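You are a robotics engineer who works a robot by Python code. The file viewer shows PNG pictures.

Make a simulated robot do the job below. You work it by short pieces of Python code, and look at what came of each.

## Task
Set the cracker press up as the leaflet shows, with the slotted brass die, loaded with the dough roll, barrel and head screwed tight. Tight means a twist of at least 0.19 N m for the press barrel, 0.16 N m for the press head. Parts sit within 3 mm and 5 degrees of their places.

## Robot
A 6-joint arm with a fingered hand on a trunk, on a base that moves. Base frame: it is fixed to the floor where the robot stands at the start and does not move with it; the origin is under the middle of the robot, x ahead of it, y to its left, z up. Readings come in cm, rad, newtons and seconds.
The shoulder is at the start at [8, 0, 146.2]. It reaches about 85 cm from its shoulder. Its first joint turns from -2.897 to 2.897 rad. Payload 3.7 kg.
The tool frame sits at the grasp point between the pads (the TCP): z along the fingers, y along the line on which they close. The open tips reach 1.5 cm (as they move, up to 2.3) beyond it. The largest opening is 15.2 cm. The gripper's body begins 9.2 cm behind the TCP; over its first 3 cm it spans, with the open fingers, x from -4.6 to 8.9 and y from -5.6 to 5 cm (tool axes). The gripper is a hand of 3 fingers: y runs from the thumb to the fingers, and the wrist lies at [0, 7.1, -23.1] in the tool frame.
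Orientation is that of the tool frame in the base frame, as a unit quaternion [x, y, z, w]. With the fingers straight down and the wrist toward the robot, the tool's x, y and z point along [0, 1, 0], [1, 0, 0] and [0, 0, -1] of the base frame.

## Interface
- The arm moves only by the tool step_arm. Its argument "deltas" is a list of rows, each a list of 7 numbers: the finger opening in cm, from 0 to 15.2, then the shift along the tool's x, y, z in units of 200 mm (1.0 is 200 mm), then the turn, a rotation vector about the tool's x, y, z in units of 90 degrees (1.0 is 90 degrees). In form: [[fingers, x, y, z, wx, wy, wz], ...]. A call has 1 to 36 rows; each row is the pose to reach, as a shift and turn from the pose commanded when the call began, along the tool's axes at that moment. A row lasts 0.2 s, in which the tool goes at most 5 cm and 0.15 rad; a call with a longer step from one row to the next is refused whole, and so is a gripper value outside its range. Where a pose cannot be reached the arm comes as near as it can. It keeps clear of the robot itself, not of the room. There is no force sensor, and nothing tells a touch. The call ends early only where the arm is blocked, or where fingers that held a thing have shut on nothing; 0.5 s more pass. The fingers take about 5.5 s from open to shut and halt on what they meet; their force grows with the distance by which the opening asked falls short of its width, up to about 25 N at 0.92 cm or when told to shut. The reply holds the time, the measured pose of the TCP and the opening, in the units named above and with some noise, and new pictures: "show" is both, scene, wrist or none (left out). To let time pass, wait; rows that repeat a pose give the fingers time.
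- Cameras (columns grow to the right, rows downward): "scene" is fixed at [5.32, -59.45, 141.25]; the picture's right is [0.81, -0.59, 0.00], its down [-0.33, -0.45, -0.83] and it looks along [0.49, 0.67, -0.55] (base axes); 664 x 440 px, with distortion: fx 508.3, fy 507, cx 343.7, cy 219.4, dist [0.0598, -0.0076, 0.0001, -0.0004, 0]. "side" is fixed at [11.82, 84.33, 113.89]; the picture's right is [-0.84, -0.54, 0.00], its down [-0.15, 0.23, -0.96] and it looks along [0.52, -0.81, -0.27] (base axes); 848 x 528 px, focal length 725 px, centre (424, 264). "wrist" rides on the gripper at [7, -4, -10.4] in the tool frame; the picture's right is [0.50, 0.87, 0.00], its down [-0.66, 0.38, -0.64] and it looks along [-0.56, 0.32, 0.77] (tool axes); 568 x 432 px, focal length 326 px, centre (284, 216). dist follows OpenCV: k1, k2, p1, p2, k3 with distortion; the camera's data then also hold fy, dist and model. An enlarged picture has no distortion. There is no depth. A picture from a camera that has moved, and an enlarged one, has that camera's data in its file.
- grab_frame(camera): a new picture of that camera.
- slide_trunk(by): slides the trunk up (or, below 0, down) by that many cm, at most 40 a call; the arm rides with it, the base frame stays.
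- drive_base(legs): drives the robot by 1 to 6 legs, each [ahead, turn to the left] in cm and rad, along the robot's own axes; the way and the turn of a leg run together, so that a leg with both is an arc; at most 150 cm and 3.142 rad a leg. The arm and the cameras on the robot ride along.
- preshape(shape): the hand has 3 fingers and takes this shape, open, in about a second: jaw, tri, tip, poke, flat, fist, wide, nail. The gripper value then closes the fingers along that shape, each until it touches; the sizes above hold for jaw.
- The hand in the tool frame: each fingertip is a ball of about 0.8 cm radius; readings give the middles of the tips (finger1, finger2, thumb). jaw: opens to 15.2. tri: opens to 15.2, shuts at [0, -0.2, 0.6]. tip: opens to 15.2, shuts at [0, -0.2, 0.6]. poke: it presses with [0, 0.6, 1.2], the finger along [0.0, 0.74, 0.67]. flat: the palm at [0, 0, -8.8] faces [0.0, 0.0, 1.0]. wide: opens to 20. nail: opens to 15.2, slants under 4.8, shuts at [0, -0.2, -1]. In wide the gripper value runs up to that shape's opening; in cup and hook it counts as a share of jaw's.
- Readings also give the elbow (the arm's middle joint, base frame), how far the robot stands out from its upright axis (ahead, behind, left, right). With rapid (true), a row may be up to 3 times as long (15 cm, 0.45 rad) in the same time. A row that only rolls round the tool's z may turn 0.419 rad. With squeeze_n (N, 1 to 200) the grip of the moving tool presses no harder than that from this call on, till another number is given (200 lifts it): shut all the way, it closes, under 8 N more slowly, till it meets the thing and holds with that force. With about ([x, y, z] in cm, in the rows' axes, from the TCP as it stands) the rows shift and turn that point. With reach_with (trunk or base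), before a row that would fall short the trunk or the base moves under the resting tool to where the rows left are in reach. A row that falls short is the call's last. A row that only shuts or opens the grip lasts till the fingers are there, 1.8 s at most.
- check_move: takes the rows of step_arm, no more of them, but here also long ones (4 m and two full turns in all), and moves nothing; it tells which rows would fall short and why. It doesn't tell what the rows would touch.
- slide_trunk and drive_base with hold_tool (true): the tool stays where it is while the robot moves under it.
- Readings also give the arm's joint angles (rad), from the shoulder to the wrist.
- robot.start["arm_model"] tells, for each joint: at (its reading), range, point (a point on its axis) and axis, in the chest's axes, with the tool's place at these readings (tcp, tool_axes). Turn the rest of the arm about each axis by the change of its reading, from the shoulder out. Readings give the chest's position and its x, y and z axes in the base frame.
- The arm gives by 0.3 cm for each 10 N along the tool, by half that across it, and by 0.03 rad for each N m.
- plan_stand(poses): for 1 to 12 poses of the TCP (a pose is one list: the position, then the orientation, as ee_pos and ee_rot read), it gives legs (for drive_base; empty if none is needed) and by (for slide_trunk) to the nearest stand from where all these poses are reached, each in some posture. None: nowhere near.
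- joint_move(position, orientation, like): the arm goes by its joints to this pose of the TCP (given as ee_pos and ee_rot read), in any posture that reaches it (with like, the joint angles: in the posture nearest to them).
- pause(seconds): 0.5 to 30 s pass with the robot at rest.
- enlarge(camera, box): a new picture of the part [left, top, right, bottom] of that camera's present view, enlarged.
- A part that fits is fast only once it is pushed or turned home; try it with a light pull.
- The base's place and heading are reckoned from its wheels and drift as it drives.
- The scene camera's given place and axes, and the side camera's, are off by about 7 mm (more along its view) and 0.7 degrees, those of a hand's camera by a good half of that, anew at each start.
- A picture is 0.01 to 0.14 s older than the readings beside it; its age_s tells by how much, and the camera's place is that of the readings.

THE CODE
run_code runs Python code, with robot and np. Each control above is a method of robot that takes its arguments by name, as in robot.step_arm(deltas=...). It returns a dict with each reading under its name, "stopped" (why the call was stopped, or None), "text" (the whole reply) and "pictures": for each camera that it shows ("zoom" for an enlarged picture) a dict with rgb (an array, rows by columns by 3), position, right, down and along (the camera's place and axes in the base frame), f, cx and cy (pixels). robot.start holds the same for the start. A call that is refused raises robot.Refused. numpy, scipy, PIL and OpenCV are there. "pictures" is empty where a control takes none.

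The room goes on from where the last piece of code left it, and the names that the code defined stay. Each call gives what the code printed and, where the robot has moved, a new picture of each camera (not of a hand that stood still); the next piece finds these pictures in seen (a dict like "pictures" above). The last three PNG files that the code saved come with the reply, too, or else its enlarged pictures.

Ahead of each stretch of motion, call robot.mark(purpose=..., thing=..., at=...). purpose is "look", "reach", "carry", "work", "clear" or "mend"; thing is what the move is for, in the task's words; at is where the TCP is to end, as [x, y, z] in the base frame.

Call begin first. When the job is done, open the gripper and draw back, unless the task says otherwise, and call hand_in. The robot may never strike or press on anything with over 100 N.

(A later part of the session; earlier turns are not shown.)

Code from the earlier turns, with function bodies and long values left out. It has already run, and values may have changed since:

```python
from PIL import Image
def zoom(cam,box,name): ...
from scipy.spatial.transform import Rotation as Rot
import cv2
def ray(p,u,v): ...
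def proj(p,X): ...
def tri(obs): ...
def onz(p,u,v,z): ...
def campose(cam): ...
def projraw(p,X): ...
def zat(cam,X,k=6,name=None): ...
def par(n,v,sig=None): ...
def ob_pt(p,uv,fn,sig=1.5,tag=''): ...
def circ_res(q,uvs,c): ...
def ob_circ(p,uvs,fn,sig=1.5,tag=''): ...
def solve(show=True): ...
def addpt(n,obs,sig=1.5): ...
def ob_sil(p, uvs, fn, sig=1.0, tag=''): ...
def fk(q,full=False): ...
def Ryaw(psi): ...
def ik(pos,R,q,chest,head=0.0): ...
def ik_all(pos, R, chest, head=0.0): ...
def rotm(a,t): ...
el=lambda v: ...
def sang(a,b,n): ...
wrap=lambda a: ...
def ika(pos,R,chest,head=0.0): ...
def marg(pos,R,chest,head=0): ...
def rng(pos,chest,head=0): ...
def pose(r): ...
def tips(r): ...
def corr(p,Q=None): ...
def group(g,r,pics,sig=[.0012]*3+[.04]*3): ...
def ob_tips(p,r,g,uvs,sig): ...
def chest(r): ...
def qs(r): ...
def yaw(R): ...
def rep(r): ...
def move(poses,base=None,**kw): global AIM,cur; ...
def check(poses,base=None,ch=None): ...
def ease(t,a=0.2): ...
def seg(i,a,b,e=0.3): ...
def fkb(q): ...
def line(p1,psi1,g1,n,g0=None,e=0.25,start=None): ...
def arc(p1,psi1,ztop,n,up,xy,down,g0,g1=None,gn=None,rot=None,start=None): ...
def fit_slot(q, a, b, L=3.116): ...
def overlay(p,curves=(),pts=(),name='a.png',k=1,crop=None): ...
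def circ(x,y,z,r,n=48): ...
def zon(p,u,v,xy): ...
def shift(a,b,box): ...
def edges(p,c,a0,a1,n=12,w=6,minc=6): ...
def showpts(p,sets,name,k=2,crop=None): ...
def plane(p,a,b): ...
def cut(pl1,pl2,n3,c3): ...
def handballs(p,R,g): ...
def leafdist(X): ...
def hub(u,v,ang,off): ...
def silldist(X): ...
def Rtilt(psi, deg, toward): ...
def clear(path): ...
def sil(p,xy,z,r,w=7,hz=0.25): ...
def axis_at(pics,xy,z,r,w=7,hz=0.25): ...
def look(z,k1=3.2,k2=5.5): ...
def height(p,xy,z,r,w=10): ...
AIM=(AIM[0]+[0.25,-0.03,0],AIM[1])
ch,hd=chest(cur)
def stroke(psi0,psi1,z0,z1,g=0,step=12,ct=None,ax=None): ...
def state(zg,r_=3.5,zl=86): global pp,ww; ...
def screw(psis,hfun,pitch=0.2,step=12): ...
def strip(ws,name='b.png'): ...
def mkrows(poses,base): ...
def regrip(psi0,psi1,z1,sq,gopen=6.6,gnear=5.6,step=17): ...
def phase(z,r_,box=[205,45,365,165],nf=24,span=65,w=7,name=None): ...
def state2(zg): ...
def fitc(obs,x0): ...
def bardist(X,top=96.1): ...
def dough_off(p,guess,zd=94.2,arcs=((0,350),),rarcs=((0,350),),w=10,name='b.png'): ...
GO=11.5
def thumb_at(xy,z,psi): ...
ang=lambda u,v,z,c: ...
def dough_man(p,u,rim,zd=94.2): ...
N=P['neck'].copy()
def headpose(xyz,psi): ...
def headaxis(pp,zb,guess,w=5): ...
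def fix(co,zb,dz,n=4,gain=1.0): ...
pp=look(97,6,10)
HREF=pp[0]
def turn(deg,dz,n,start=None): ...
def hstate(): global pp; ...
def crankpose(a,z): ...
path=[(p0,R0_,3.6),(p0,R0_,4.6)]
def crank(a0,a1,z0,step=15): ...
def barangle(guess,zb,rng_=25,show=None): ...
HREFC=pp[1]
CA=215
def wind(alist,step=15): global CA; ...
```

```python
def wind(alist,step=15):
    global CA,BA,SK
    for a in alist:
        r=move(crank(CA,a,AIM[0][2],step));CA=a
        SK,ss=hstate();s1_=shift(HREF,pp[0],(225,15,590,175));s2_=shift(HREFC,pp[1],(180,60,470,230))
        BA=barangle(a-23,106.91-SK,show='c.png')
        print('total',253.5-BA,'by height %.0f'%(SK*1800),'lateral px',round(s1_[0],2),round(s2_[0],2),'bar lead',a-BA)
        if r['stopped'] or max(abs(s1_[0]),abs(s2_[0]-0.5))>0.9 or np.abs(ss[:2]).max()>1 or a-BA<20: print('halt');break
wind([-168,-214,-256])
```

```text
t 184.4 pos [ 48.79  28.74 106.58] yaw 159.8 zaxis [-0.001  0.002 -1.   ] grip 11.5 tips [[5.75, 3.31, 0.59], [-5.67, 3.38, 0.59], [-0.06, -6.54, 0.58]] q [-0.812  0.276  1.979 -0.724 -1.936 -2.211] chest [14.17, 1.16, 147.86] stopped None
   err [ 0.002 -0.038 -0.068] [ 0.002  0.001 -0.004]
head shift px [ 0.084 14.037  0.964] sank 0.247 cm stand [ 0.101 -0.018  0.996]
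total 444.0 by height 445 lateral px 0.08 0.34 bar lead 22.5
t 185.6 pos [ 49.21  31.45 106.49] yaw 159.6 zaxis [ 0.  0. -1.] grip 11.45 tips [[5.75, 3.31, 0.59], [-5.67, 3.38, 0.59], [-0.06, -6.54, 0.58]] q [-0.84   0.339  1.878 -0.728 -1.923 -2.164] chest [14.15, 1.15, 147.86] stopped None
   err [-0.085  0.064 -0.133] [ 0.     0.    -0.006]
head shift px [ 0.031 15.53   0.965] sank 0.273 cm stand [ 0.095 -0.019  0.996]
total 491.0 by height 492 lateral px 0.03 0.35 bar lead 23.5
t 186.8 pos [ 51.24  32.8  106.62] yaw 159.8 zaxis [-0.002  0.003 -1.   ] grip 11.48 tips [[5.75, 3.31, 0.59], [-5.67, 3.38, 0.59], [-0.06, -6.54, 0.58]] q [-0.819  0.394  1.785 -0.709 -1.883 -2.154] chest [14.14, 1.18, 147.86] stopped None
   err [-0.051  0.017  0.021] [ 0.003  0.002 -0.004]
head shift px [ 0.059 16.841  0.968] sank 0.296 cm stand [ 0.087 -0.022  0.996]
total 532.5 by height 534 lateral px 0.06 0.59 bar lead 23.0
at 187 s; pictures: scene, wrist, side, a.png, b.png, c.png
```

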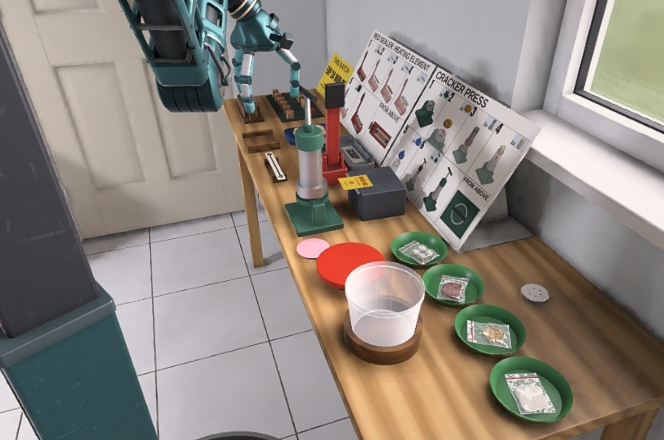

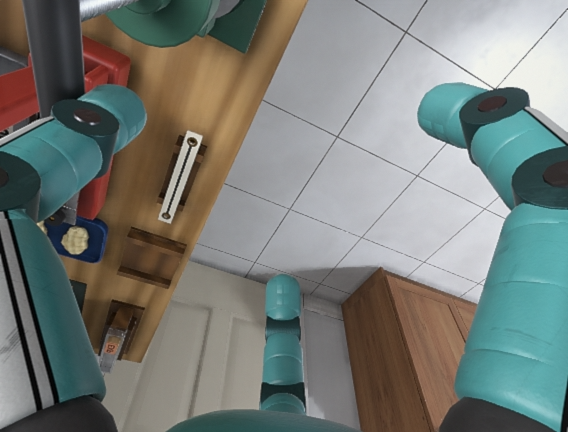

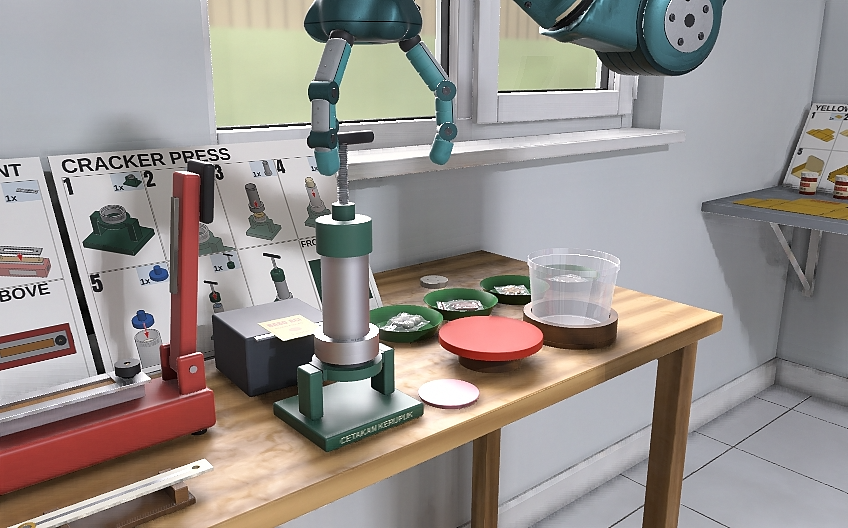

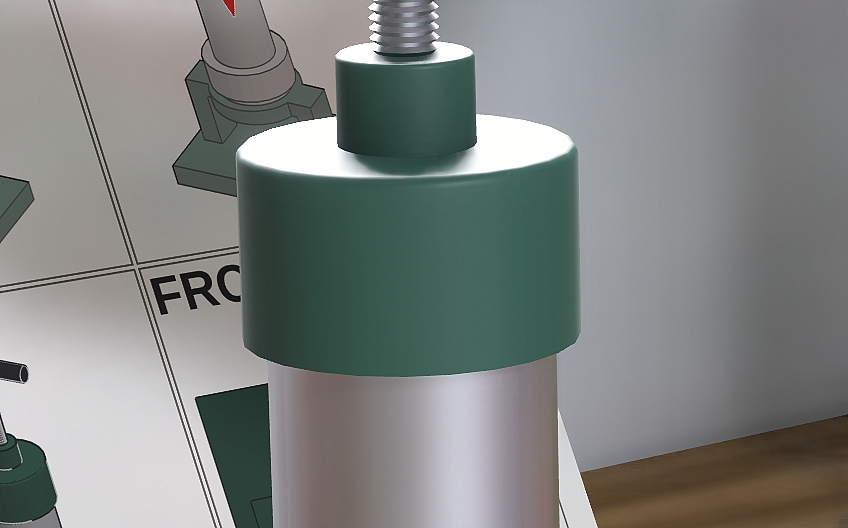

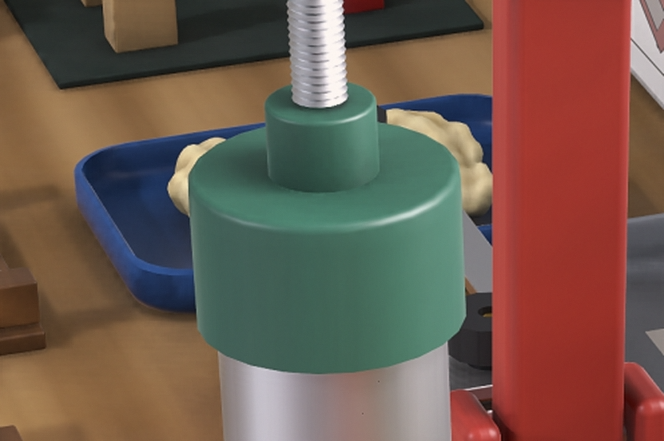

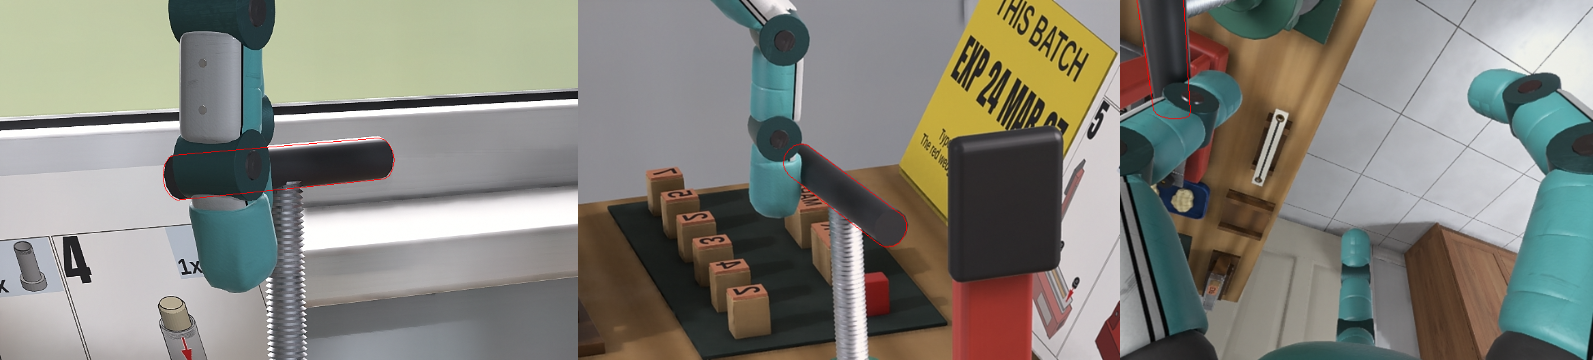

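```python
wind([-274,-346,-410])
```

```text
t 187.6 pos [ 52.33  32.89 106.56] yaw 159.8 zaxis [-0.001  0.002 -1.   ] grip 11.44 tips [[5.75, 3.31, 0.59], [-5.67, 3.38, 0.59], [-0.02, -6.61, 0.63]] q [-0.798  0.412  1.756 -0.7   -1.862 -2.159] chest [14.15, 1.18, 147.86] stopped None
   err [-0.02   0.014 -0.029] [ 0.002  0.001 -0.004]
head shift px [ 0.138 17.41   0.964] sank 0.307 cm stand [ 0.082 -0.024  0.996]
total 552.0 by height 552 lateral px 0.14 0.39 bar lead 24.5
t 189.2 pos [ 55.36  30.44 106.51] yaw 159.9 zaxis [-0.001  0.004 -1.   ] grip 11.49 tips [[5.75, 3.31, 0.59], [-5.67, 3.38, 0.59], [-0.02, -6.61, 0.63]] q [-0.698  0.408  1.758 -0.66  -1.806 -2.225] chest [14.17, 1.2, 147.86] stopped None
   err [-0.052  0.133 -0.039] [ 0.004  0.001 -0.002]
head shift px [ 0.355 19.766  0.963] sank 0.348 cm stand [ 0.075 -0.027  0.996]
total 625.0 by height 626 lateral px 0.35 0.25 bar lead 25.5
t 190.6 pos [ 54.29  26.84 106.59] yaw 159.9 zaxis [-0.001  0.004 -1.   ] grip 11.54 tips [[5.75, 3.31, 0.59], [-5.67, 3.38, 0.59], [0.0, -6.7, 0.64]] q [-0.658  0.325  1.897 -0.651 -1.829 -2.286] chest [14.17, 1.2, 147.86] stopped None
   err [-0.009 -0.04   0.076] [ 0.004  0.001 -0.002]
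head shift px [ 0.596 21.674  0.964] sank 0.382 cm stand [ 0.08  -0.025  0.996]
total 686.0 by height 687 lateral px 0.6 0.26 bar lead 22.5
at 191 s; pictures: scene, wrist, side, a.png, b.png, c.png
```

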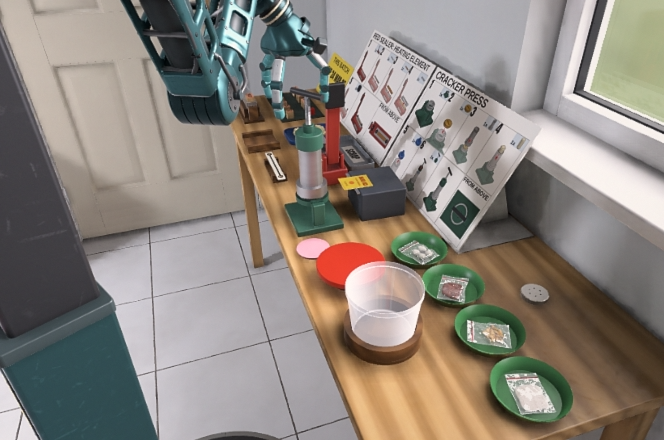

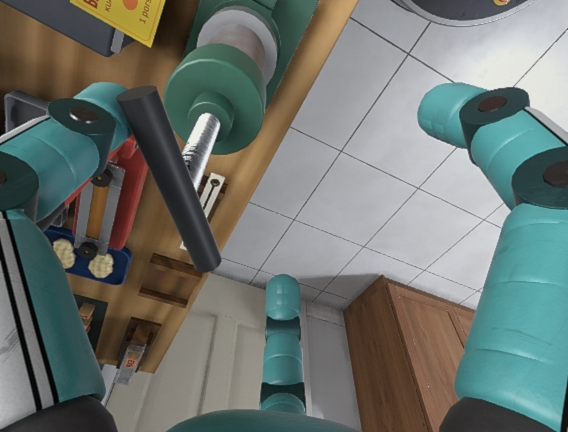

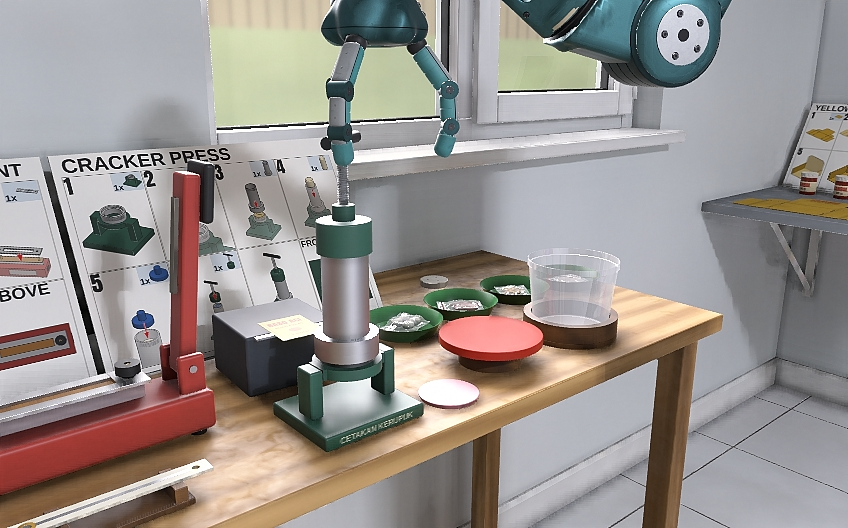

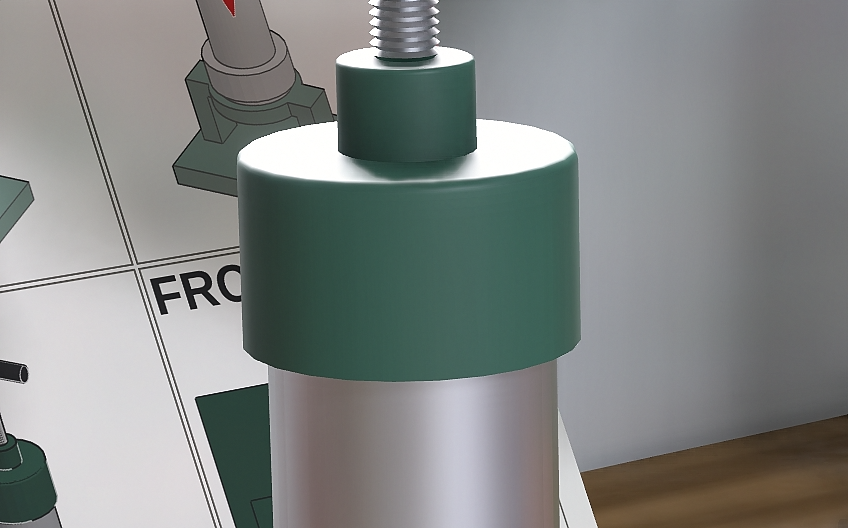

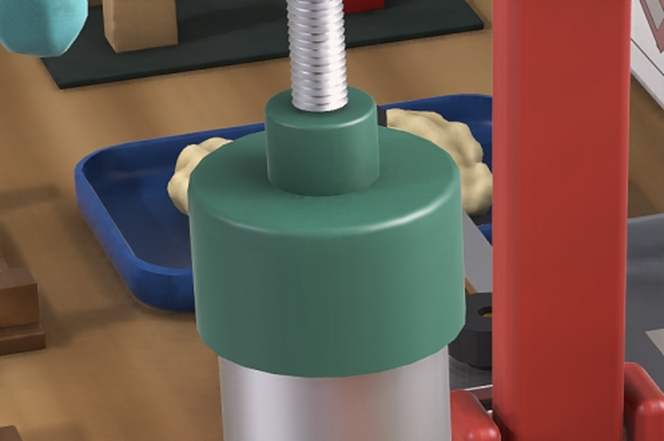

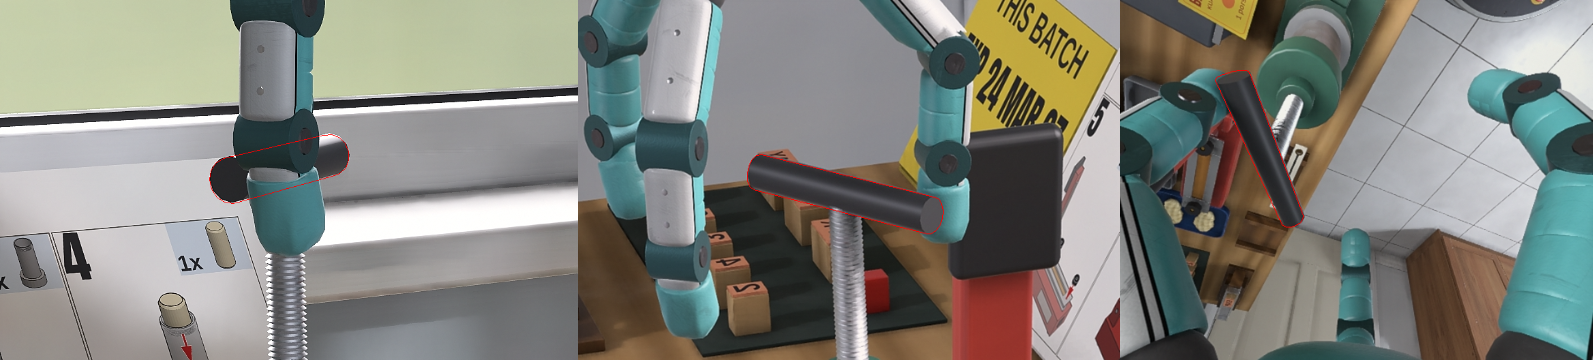

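```python
RD=3.3;rho=2*RD/np.sqrt(3);GD=2*(rho-0.8)
MID=np.array([-rho*np.sqrt(3)/4,-rho/4,0.3])
def driver(a,z,tilt,off=(0,0)):
    psi=a-150;R=Rtilt(psi,tilt,a+90)
    return (np.r_[N[:2]+off,z]-R@MID,R,GD)
print(GD)
for tilt in (0,8,14,20,25):
    print(tilt,[(a,round(float(marg(*driver(a,106.3,tilt)[:2],ch,hd)),2)) for a in (325,315,300,290,280,270,262)])
```

```text
6.02102355330306
0 [(325, 0.32), (315, 0.25), (300, 0.14), (290, 0.05), (280, -0.04), (270, -0.13), (262, -0.2)]
8 [(325, 0.44), (315, 0.36), (300, 0.23), (290, 0.13), (280, 0.03), (270, -0.07), (262, -0.15)]
14 [(325, 0.49), (315, 0.46), (300, 0.31), (290, 0.2), (280, 0.09), (270, -0.02), (262, -0.11)]
20 [(325, 0.45), (315, 0.47), (300, 0.4), (290, 0.28), (280, 0.15), (270, 0.03), (262, -0.06)]
25 [(325, 0.43), (315, 0.45), (300, 0.48), (290, 0.34), (280, 0.2), (270, 0.07), (262, -0.03)]
at 191 s; pictures: none, as the robot has not moved
```

```python
RD=2.95;rho=2*RD/np.sqrt(3);GD=2*(rho-0.8);MID=np.array([-rho*np.sqrt(3)/4,-rho/4,0.6])
ZB=106.91-SK;ZF=ZB-0.45;TILT=21
pe,Re,_=driver(326,ZF,TILT);p0,R0_=AIM;rv=Rot.from_matrix(Re@R0_.T).as_rotvec()
tt=lambda g:np.array([0,-(g/2+0.81),0.6])
th0=p0+R0_@tt(GO);th1=pe+Re@tt(GD)
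path=[]
for i in range(1,15):
    g=GO+(GD-GO)*min(1,i/13);R=Rot.from_rotvec(rv*seg(i,0,13)).as_matrix()@R0_
    th=th0+(th1-th0)*seg(i,0,6)+np.array([np.cos(np.radians(10)),np.sin(np.radians(10)),0])*0.25*np.sin(np.pi*i/14)
    path.append((th-R@tt(g),R,g))
path[-1]=(pe,Re,GD)
u=np.array([np.cos(np.radians(BA)),np.sin(np.radians(BA))])
mn=9
for p,R,g in path:
    ds_=[]
    for a in (30,150,270):
        X=(p+R@np.array([np.cos(np.radians(a))*(g/2+0.8),np.sin(np.radians(a))*(g/2+0.8),0.6]))[:2]-N[:2];ds_.append(np.linalg.norm(X-u*np.clip(X@u,-4,4))-1.5)
    print(p,round(g,1),np.array(ds_));mn=min(mn,*ds_[:2])
check(path)
assert mn>0.1
robot.mark(purpose='work',thing='press head',at=list(driver(272,ZF,TILT)[0]))
r25=move(path)
SK,ss=hstate();BA=barangle(BA,106.91-SK,show='c.png');print(BA,tips(r25)-np.r_[N[:2],ZB])
```

```text
[ 54.595  26.839 106.513] 11.0 [ 8.017  2.742 -0.179]
[ 54.917  26.862 106.509] 10.5 [ 7.443  2.371 -0.007]
[ 55.235  26.88  106.49 ] 10.0 [6.849 2.031 0.186]
[ 55.537  26.86  106.448] 9.6 [6.254 1.718 0.371]
[ 55.817  26.798 106.39 ] 9.1 [5.676 1.418 0.52 ]
[ 56.05   26.637 106.314] 8.6 [5.173 1.149 0.579]
[ 56.257  26.431 106.23 ] 8.1 [4.707 0.946 0.585]
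[ 56.46   26.238 106.15 ] 7.6 [4.243 0.82  0.578]
[ 56.659  26.058 106.076] 7.1 [3.781 0.776 0.56 ]
[ 56.856  25.904 106.018] 6.7 [3.334 0.725 0.53 ]
[ 57.049  25.791 105.993] 6.2 [2.917 0.621 0.491]
[ 57.238  25.714 105.997] 5.7 [2.532 0.47  0.444]
[ 57.422  25.667 106.028] 5.2 [2.178 0.281 0.392]
[ 57.367  25.657 106.028] 5.2 [2.233 0.336 0.336]
14 rows; max step 0.32 cm 0.051 rad margins [0.19 0.21 0.24 0.28 0.33 0.38 0.44 0.5  0.48 0.46 0.45 0.45 0.45 0.45]
every row is in reach
fingertips at the last pose, as now bent (base frame): [[54.0, 20.7, 103.1], [54.5, 31.6, 106.6], [64.0, 25.2, 106.7]]
t 193.9 pos [ 57.33  25.66 105.95] yaw 174.2 zaxis [ 0.201  0.292 -0.935] grip 5.19 tips [[2.97, 1.7, 0.56], [-3.0, 1.71, 0.6], [0.02, -3.38, 0.58]] q [-0.478  0.075  2.114 -0.346 -1.321 -2.396] chest [14.17, 1.17, 147.86] stopped None
   err [-0.037  0.003 -0.078] [-0.005 -0.    -0.003]
head shift px [ 0.298 21.738  0.936] sank 0.383 cm stand [ 0.081 -0.026  0.996]
-432.5 [[-2.717 -3.987 -2.316]
 [-2.479  1.704 -0.529]
 [ 2.378 -1.678 -0.519]]
at 194 s; pictures: scene, wrist, side, a.png, b.png, c.png
```

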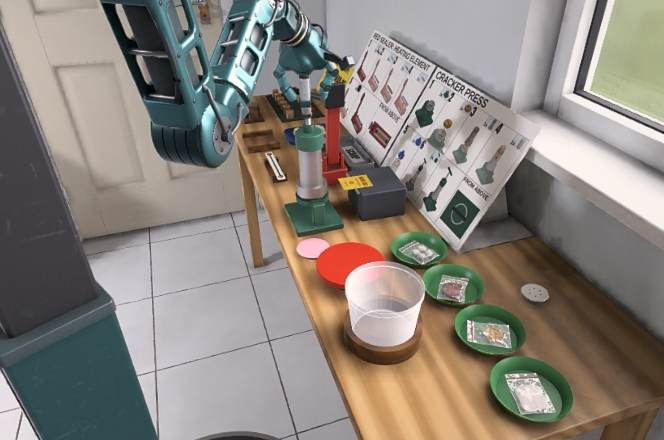

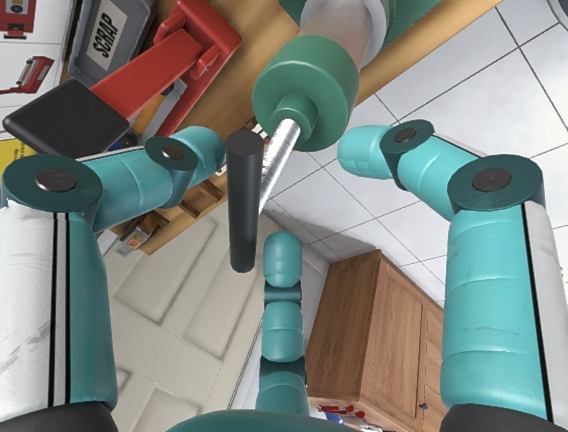

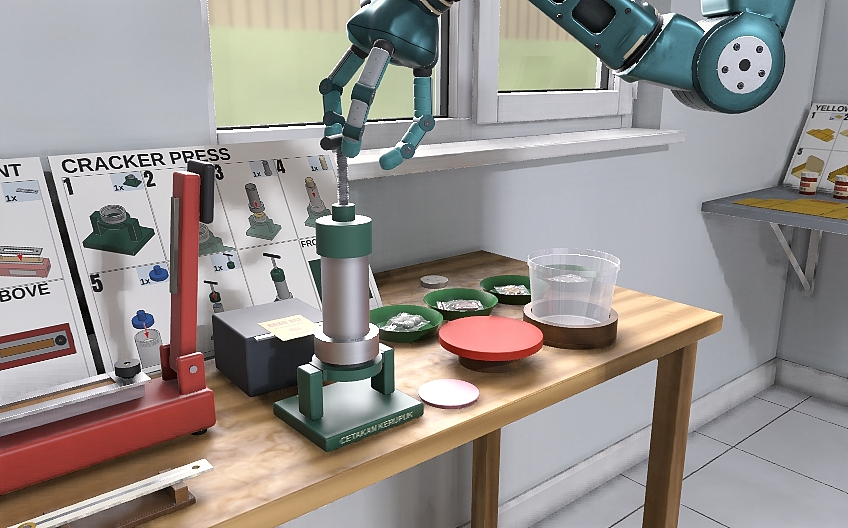

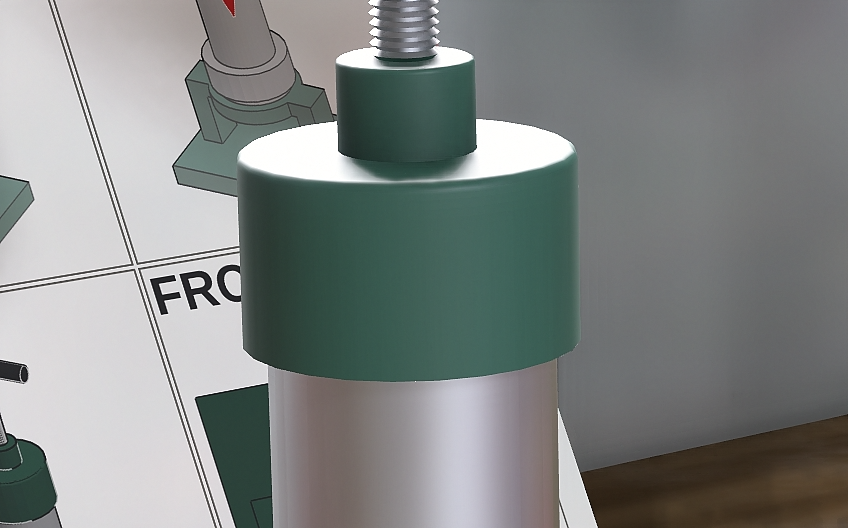

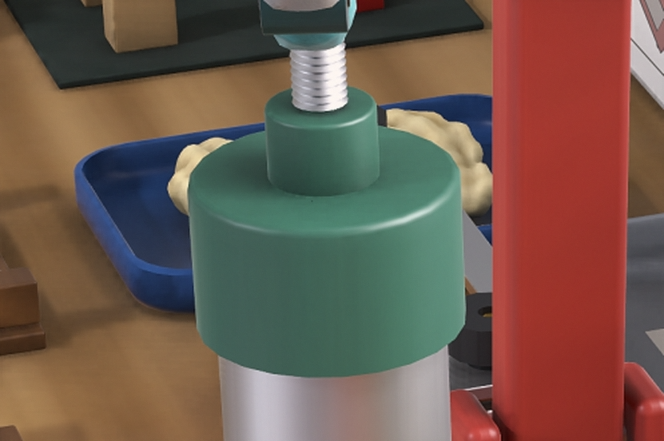

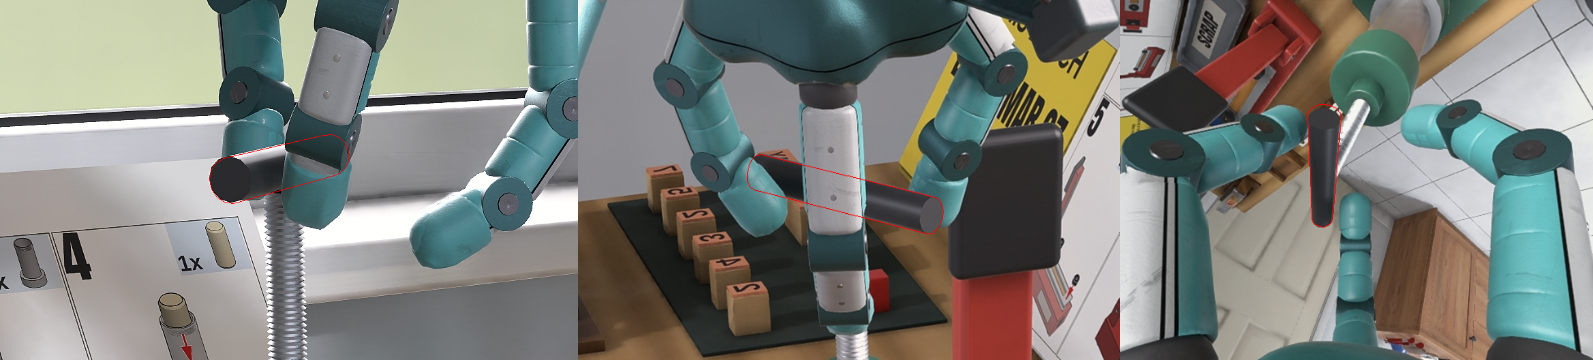

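```python
DA=326;BA=BA+720
def drive(alist):
    global DA,BA,SK
    for a in alist:
        n=max(2,int(np.ceil(abs(a-DA)/4.5)))
        r=move([driver(DA+(a-DA)*seg(i,0,n,0.2),ZF,TILT) for i in range(1,n+1)]);DA=a
        SK,ss=hstate();s1_=shift(HREF,pp[0],(225,15,590,175));s2_=shift(HREFC,pp[1],(180,60,470,230))
        BA=barangle(a-25,106.91-SK,show='c.png');ez=Rot.from_matrix(pose(r)[1]@AIM[1].T).as_rotvec()[2]
        print('bar',BA,'total',973.5-BA,'by height %.0f'%(SK*1800),'lateral px',round(s1_[0],2),round(s2_[0],2),'lead',a-BA,'yaw give %.4f'%ez)
        if r['stopped'] or max(abs(s1_[0]),abs(s2_[0]-0.5))>3 or np.abs(ss[:2]).max()>1.5 or ez>0.006: print('halt');break
drive([300,288,281])
```

```text
t 195.7 pos [ 56.87  26.41 106.03] yaw 148.5 zaxis [ 0.316  0.181 -0.932] grip 5.29 tips [[2.97, 1.7, 0.56], [-2.91, 1.76, 0.65], [-0.04, -3.47, 0.56]] q [-0.677  0.143  2.025 -0.78  -1.585 -1.93 ] chest [14.14, 1.17, 147.86] stopped None
   err [0.057 0.159 0.002] [ 0.001 -0.006  0.003]
head shift px [ 0.287 22.096  0.938] sank 0.389 cm stand [ 0.078 -0.027  0.996]
bar 275.5 total 698.0 by height 700 lateral px 0.29 0.28 lead 24.5 yaw give 0.0035
t 196.8 pos [ 56.7   26.77 106.  ] yaw 136.6 zaxis [ 0.344  0.111 -0.932] grip 5.23 tips [[2.97, 1.7, 0.56], [-2.91, 1.76, 0.65], [0.03, -3.52, 0.8]] q [-0.738  0.202  1.941 -0.915 -1.737 -1.765] chest [14.18, 1.21, 147.86] stopped None
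   err [ 0.04   0.174 -0.028] [-0.001 -0.004  0.004]
head shift px [ 0.281 22.428  0.932] sank 0.395 cm stand [ 0.075 -0.026  0.996]
bar 264.5 total 709.0 by height 711 lateral px 0.28 0.3 lead 23.5 yaw give 0.0044
t 197.5 pos [ 56.55  26.86 106.07] yaw 129.9 zaxis [ 0.355  0.072 -0.932] grip 5.17 tips [[2.97, 1.7, 0.56], [-2.91, 1.76, 0.65], [0.03, -3.52, 0.8]] q [-0.761  0.244  1.881 -0.969 -1.822 -1.679] chest [14.16, 1.19, 147.86] stopped None
   err [-0.055  0.051  0.042] [-0.    -0.005  0.01 ]
head shift px [ 0.336 22.762  0.945] sank 0.401 cm stand [ 0.073 -0.022  0.996]
bar 258.0 total 715.5 by height 721 lateral px 0.34 0.18 lead 23.0 yaw give 0.0101
halt
at 197 s; pictures: scene, wrist, side, a.png, b.png, c.png
```

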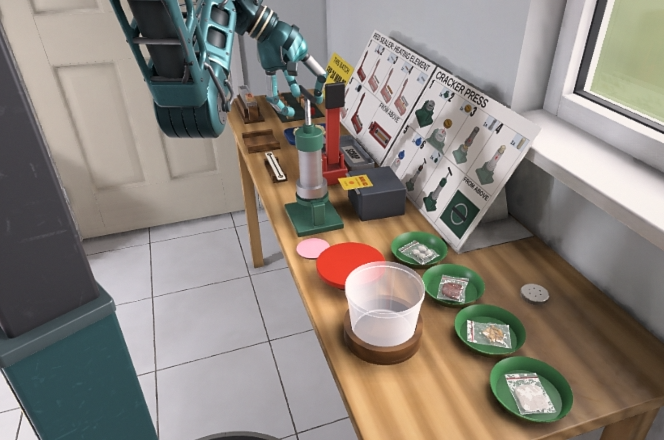

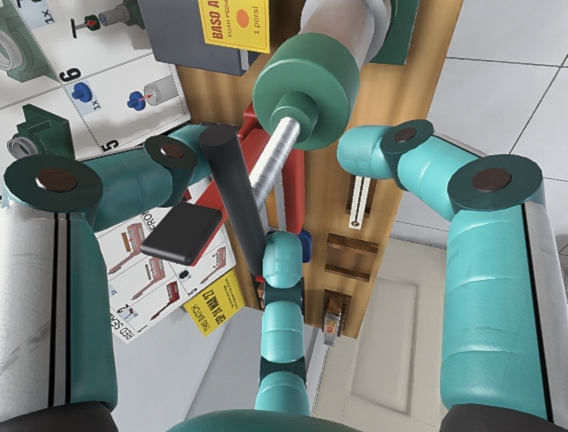

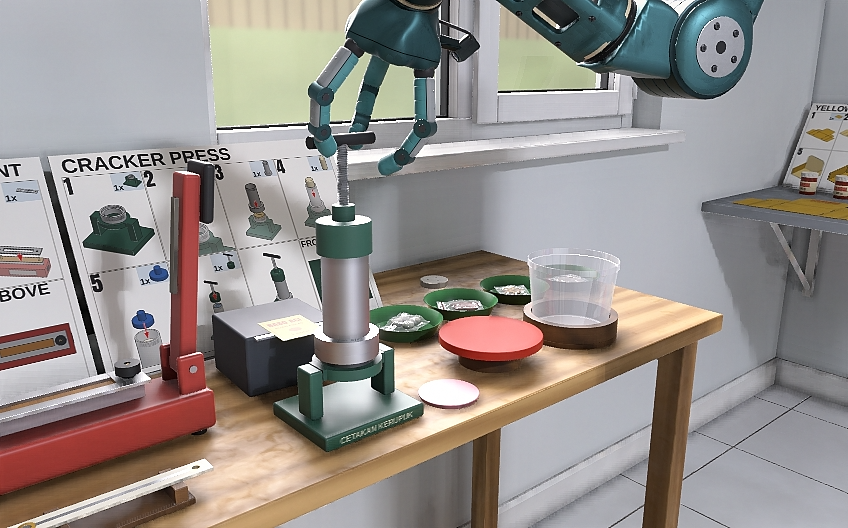

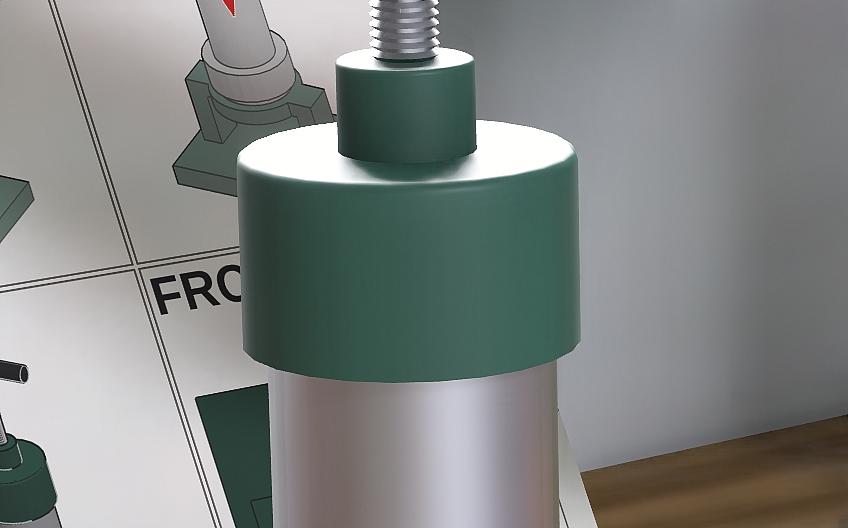

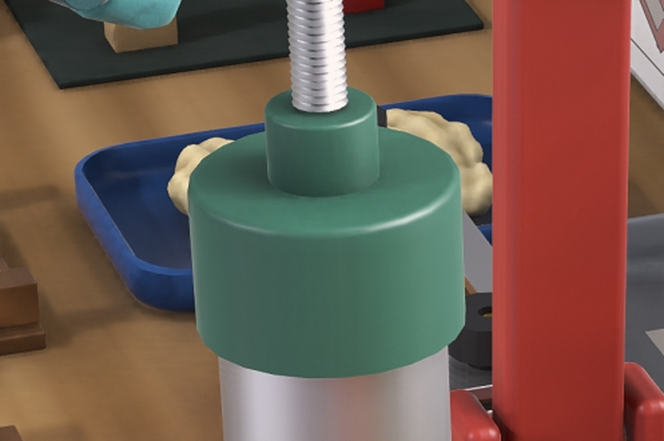

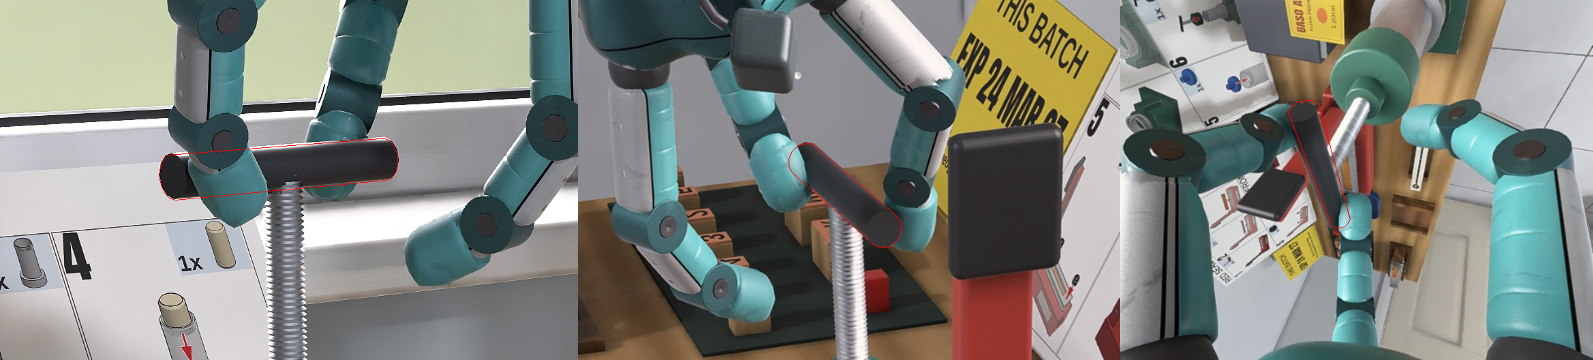

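```python
drive([278])
```

```text
t 198.1 pos [ 56.55  26.87 106.05] yaw 127.0 zaxis [ 0.358  0.055 -0.932] grip 5.25 tips [[2.97, 1.7, 0.56], [-2.96, 1.76, 0.6], [-0.02, -3.43, 0.62]] q [-0.766  0.26   1.859 -0.988 -1.857 -1.644] chest [14.17, 1.2, 147.86] stopped None
   err [-0.039 -0.033  0.022] [ 0.    -0.004  0.013]
head shift px [ 0.154 22.859  0.952] sank 0.402 cm stand [ 0.067 -0.024  0.996]
bar 254.5 total 719.0 by height 724 lateral px 0.15 0.19 lead 23.5 yaw give 0.0131
halt
at 198 s; pictures: scene, wrist, side, a.png, b.png, c.png
```

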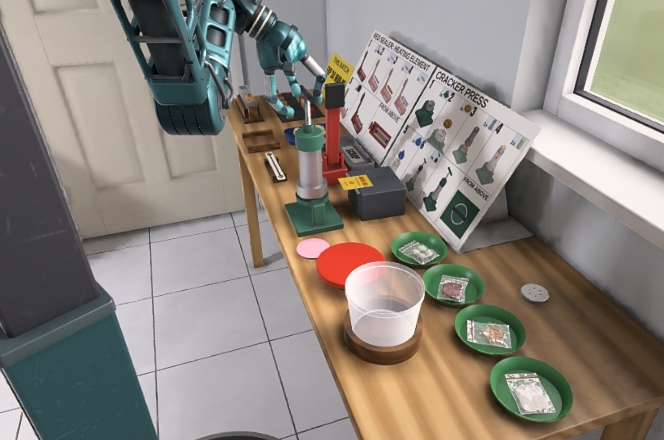

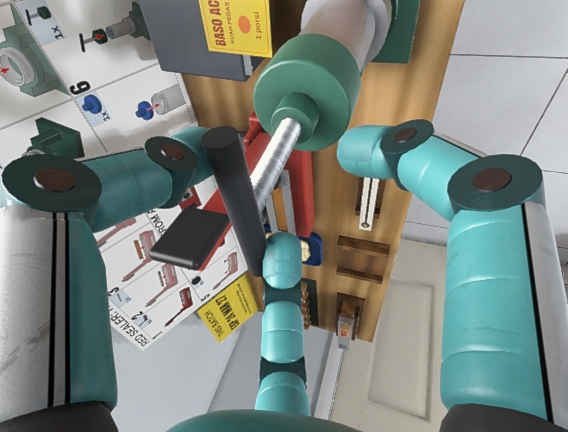

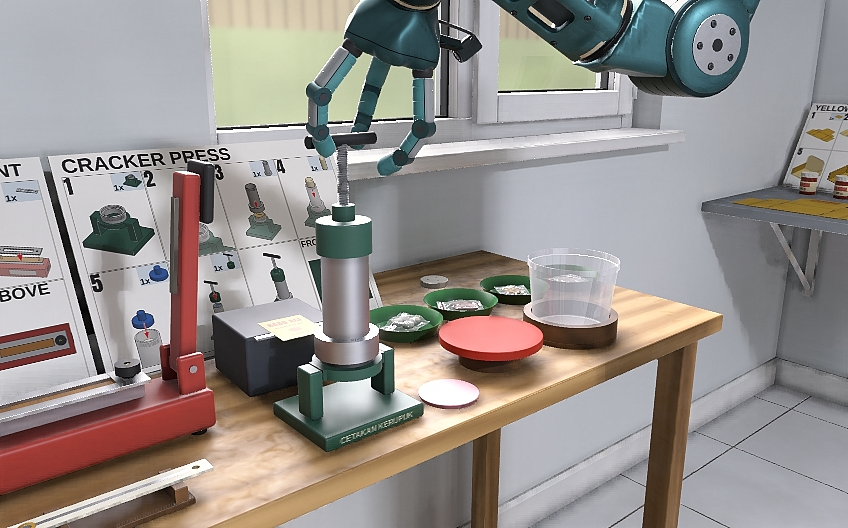

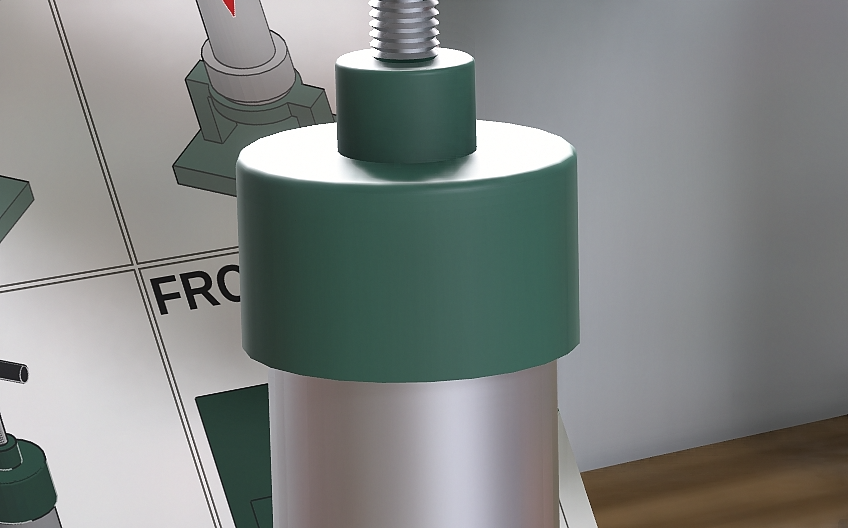

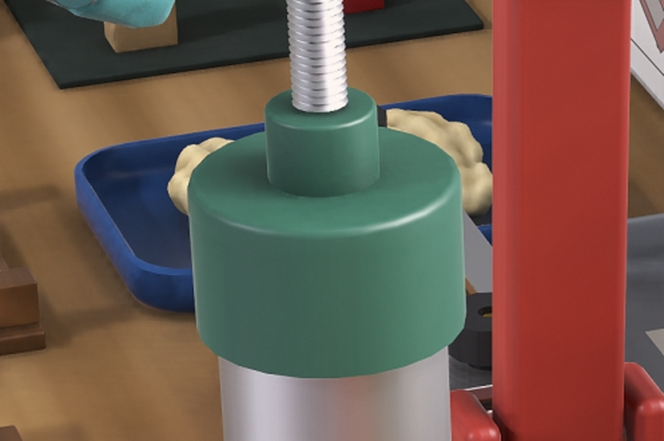

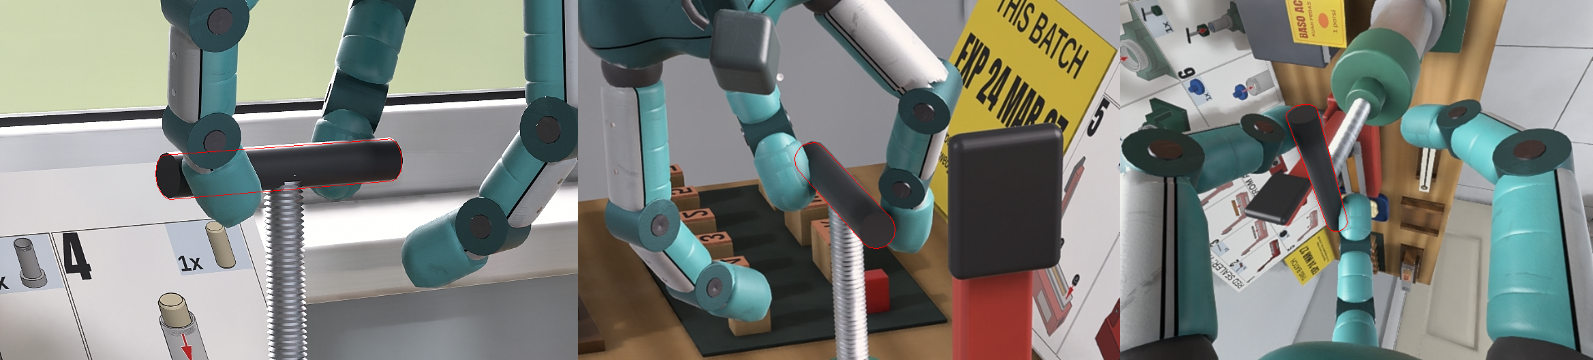

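```python
drive([275])
```

```text
t 199.0 pos [ 56.51  27.01 106.13] yaw 124.6 zaxis [ 0.359  0.035 -0.933] grip 5.19 tips [[2.97, 1.7, 0.56], [-2.93, 1.71, 0.57], [0.01, -3.64, 0.68]] q [-0.775  0.281  1.829 -1.009 -1.894 -1.614] chest [13.97, 1.37, 147.79] stopped None
   err [-0.068  0.013  0.102] [-0.004 -0.003  0.021]
head shift px [ 0.157 22.844  0.958] sank 0.402 cm stand [ 0.056 -0.027  0.996]
bar 254.0 total 719.5 by height 724 lateral px 0.16 0.29 lead 21.0 yaw give 0.0215
halt
at 199 s; pictures: scene, wrist, side, a.png, b.png, c.png
```

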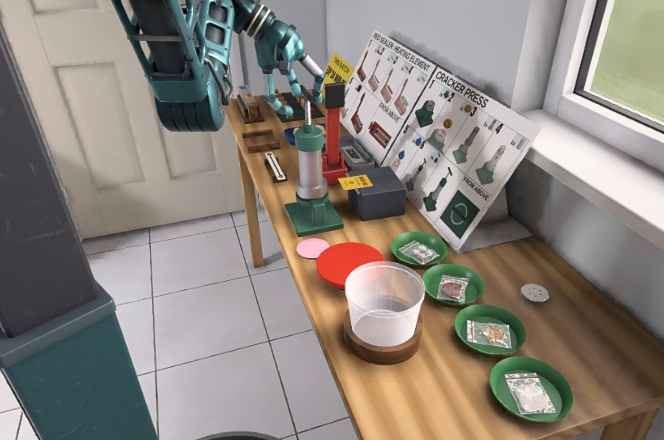

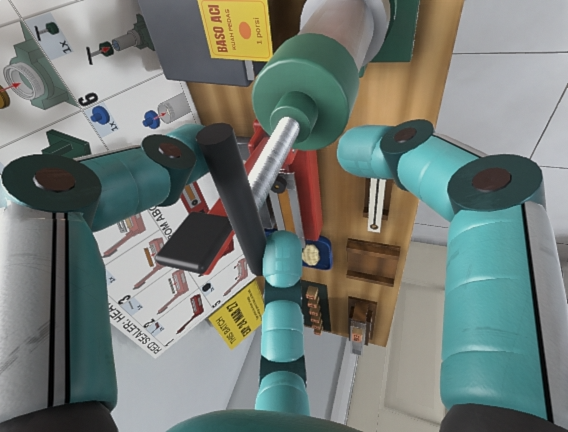

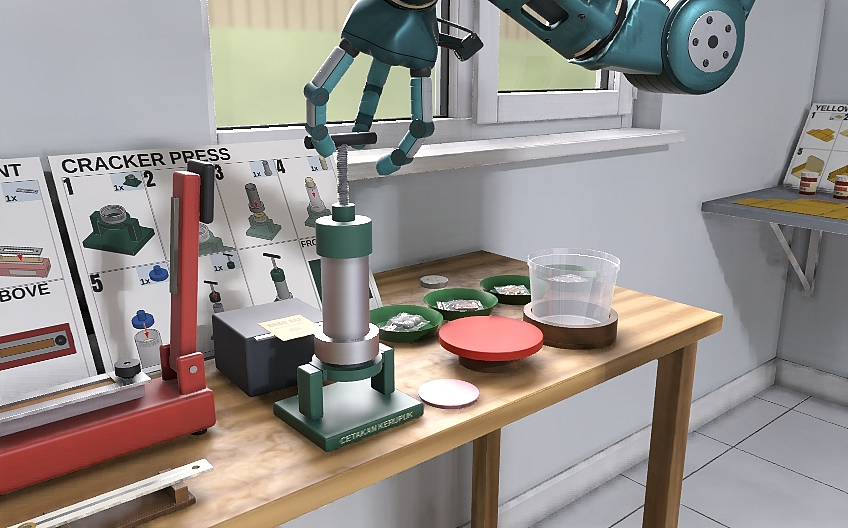

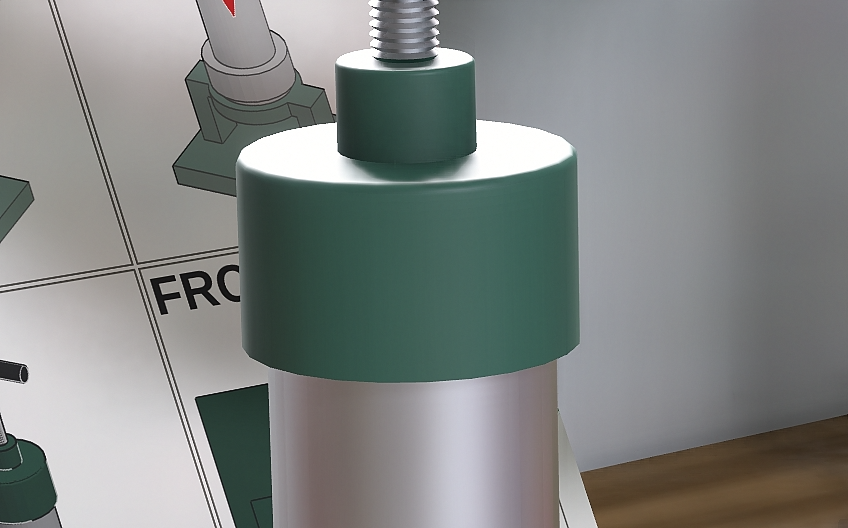

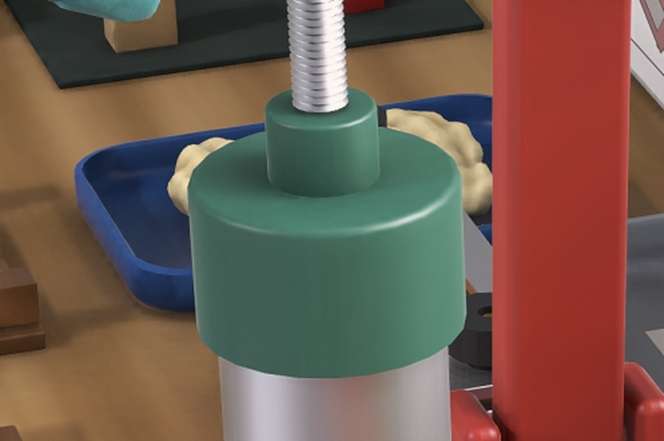

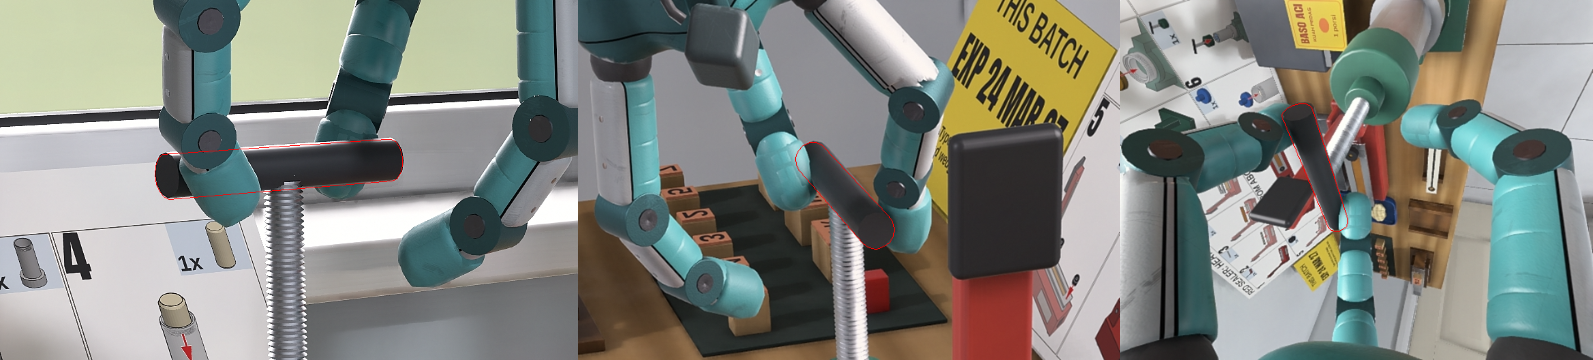

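```python
path=[]
for i in range(1,21):
    p,R,_=driver(275+40*seg(i,0,8),ZF,TILT)
    p=p+np.array([0,0,7.0])*seg(i,4,13)+np.array([-9,-6.5,0])*seg(i,9,20)
    path.append((p,R,GD+(15.2-GD)*np.clip((i-2)/18,0,1)))
check(path)
assert min(marg(p,R,ch,hd) for p,R,g in path)>0.05
robot.mark(purpose='clear',thing='press head',at=list(path[-1][0]))
r=move(path)
SK,ss=hstate();print('bar',barangle(254,106.91-SK))
pp=look(86,6,10);print('collar',[height(p,N,86.05,3.5,8) for p in pp])
pp=look(93,1.6,2.6)
for z,r_ in ((85,3.5),(91,2.52),(96.5,2.95)): axis_at(pp,N,z,r_,3)
```

```text
20 rows; max step 1.44 cm 0.125 rad margins [ 0.12  0.18  0.27  0.36  0.44  0.47  0.43  0.4   0.38  0.35  0.31  0.26
  0.2   0.15  0.11  0.06  0.01 -0.02 -0.04 -0.05]
would fall short: row 18, 19, 20 (row 18: joint 3 at its end (1 is at the shoulder); short by 0.8 cm and 0.0 rad; no clear posture reaches the last pose from here; it does with the base -10.0 cm ahead and 0.0 to the left; it does with the tool turned by [-0.052, -0.244, -0.087] rad about the base axes; with reach_with the robot looks for a place from which the rows are in reach)
fingertips at the last pose, as now bent (base frame): [[46.0, 17.2, 111.3], [47.3, 22.7, 113.1], [51.7, 18.5, 113.0]]
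Traceback (most recent call last):
  File "code96", line 8, in <module>
    assert min(marg(p,R,ch,hd) for p,R,g in path)>0.05
           ^^^^^^^^^^^^^^^^^^^^^^^^^^^^^^^^^^^^^^^^^^^
AssertionError
at 199 s; pictures: scene, wrist, side
```

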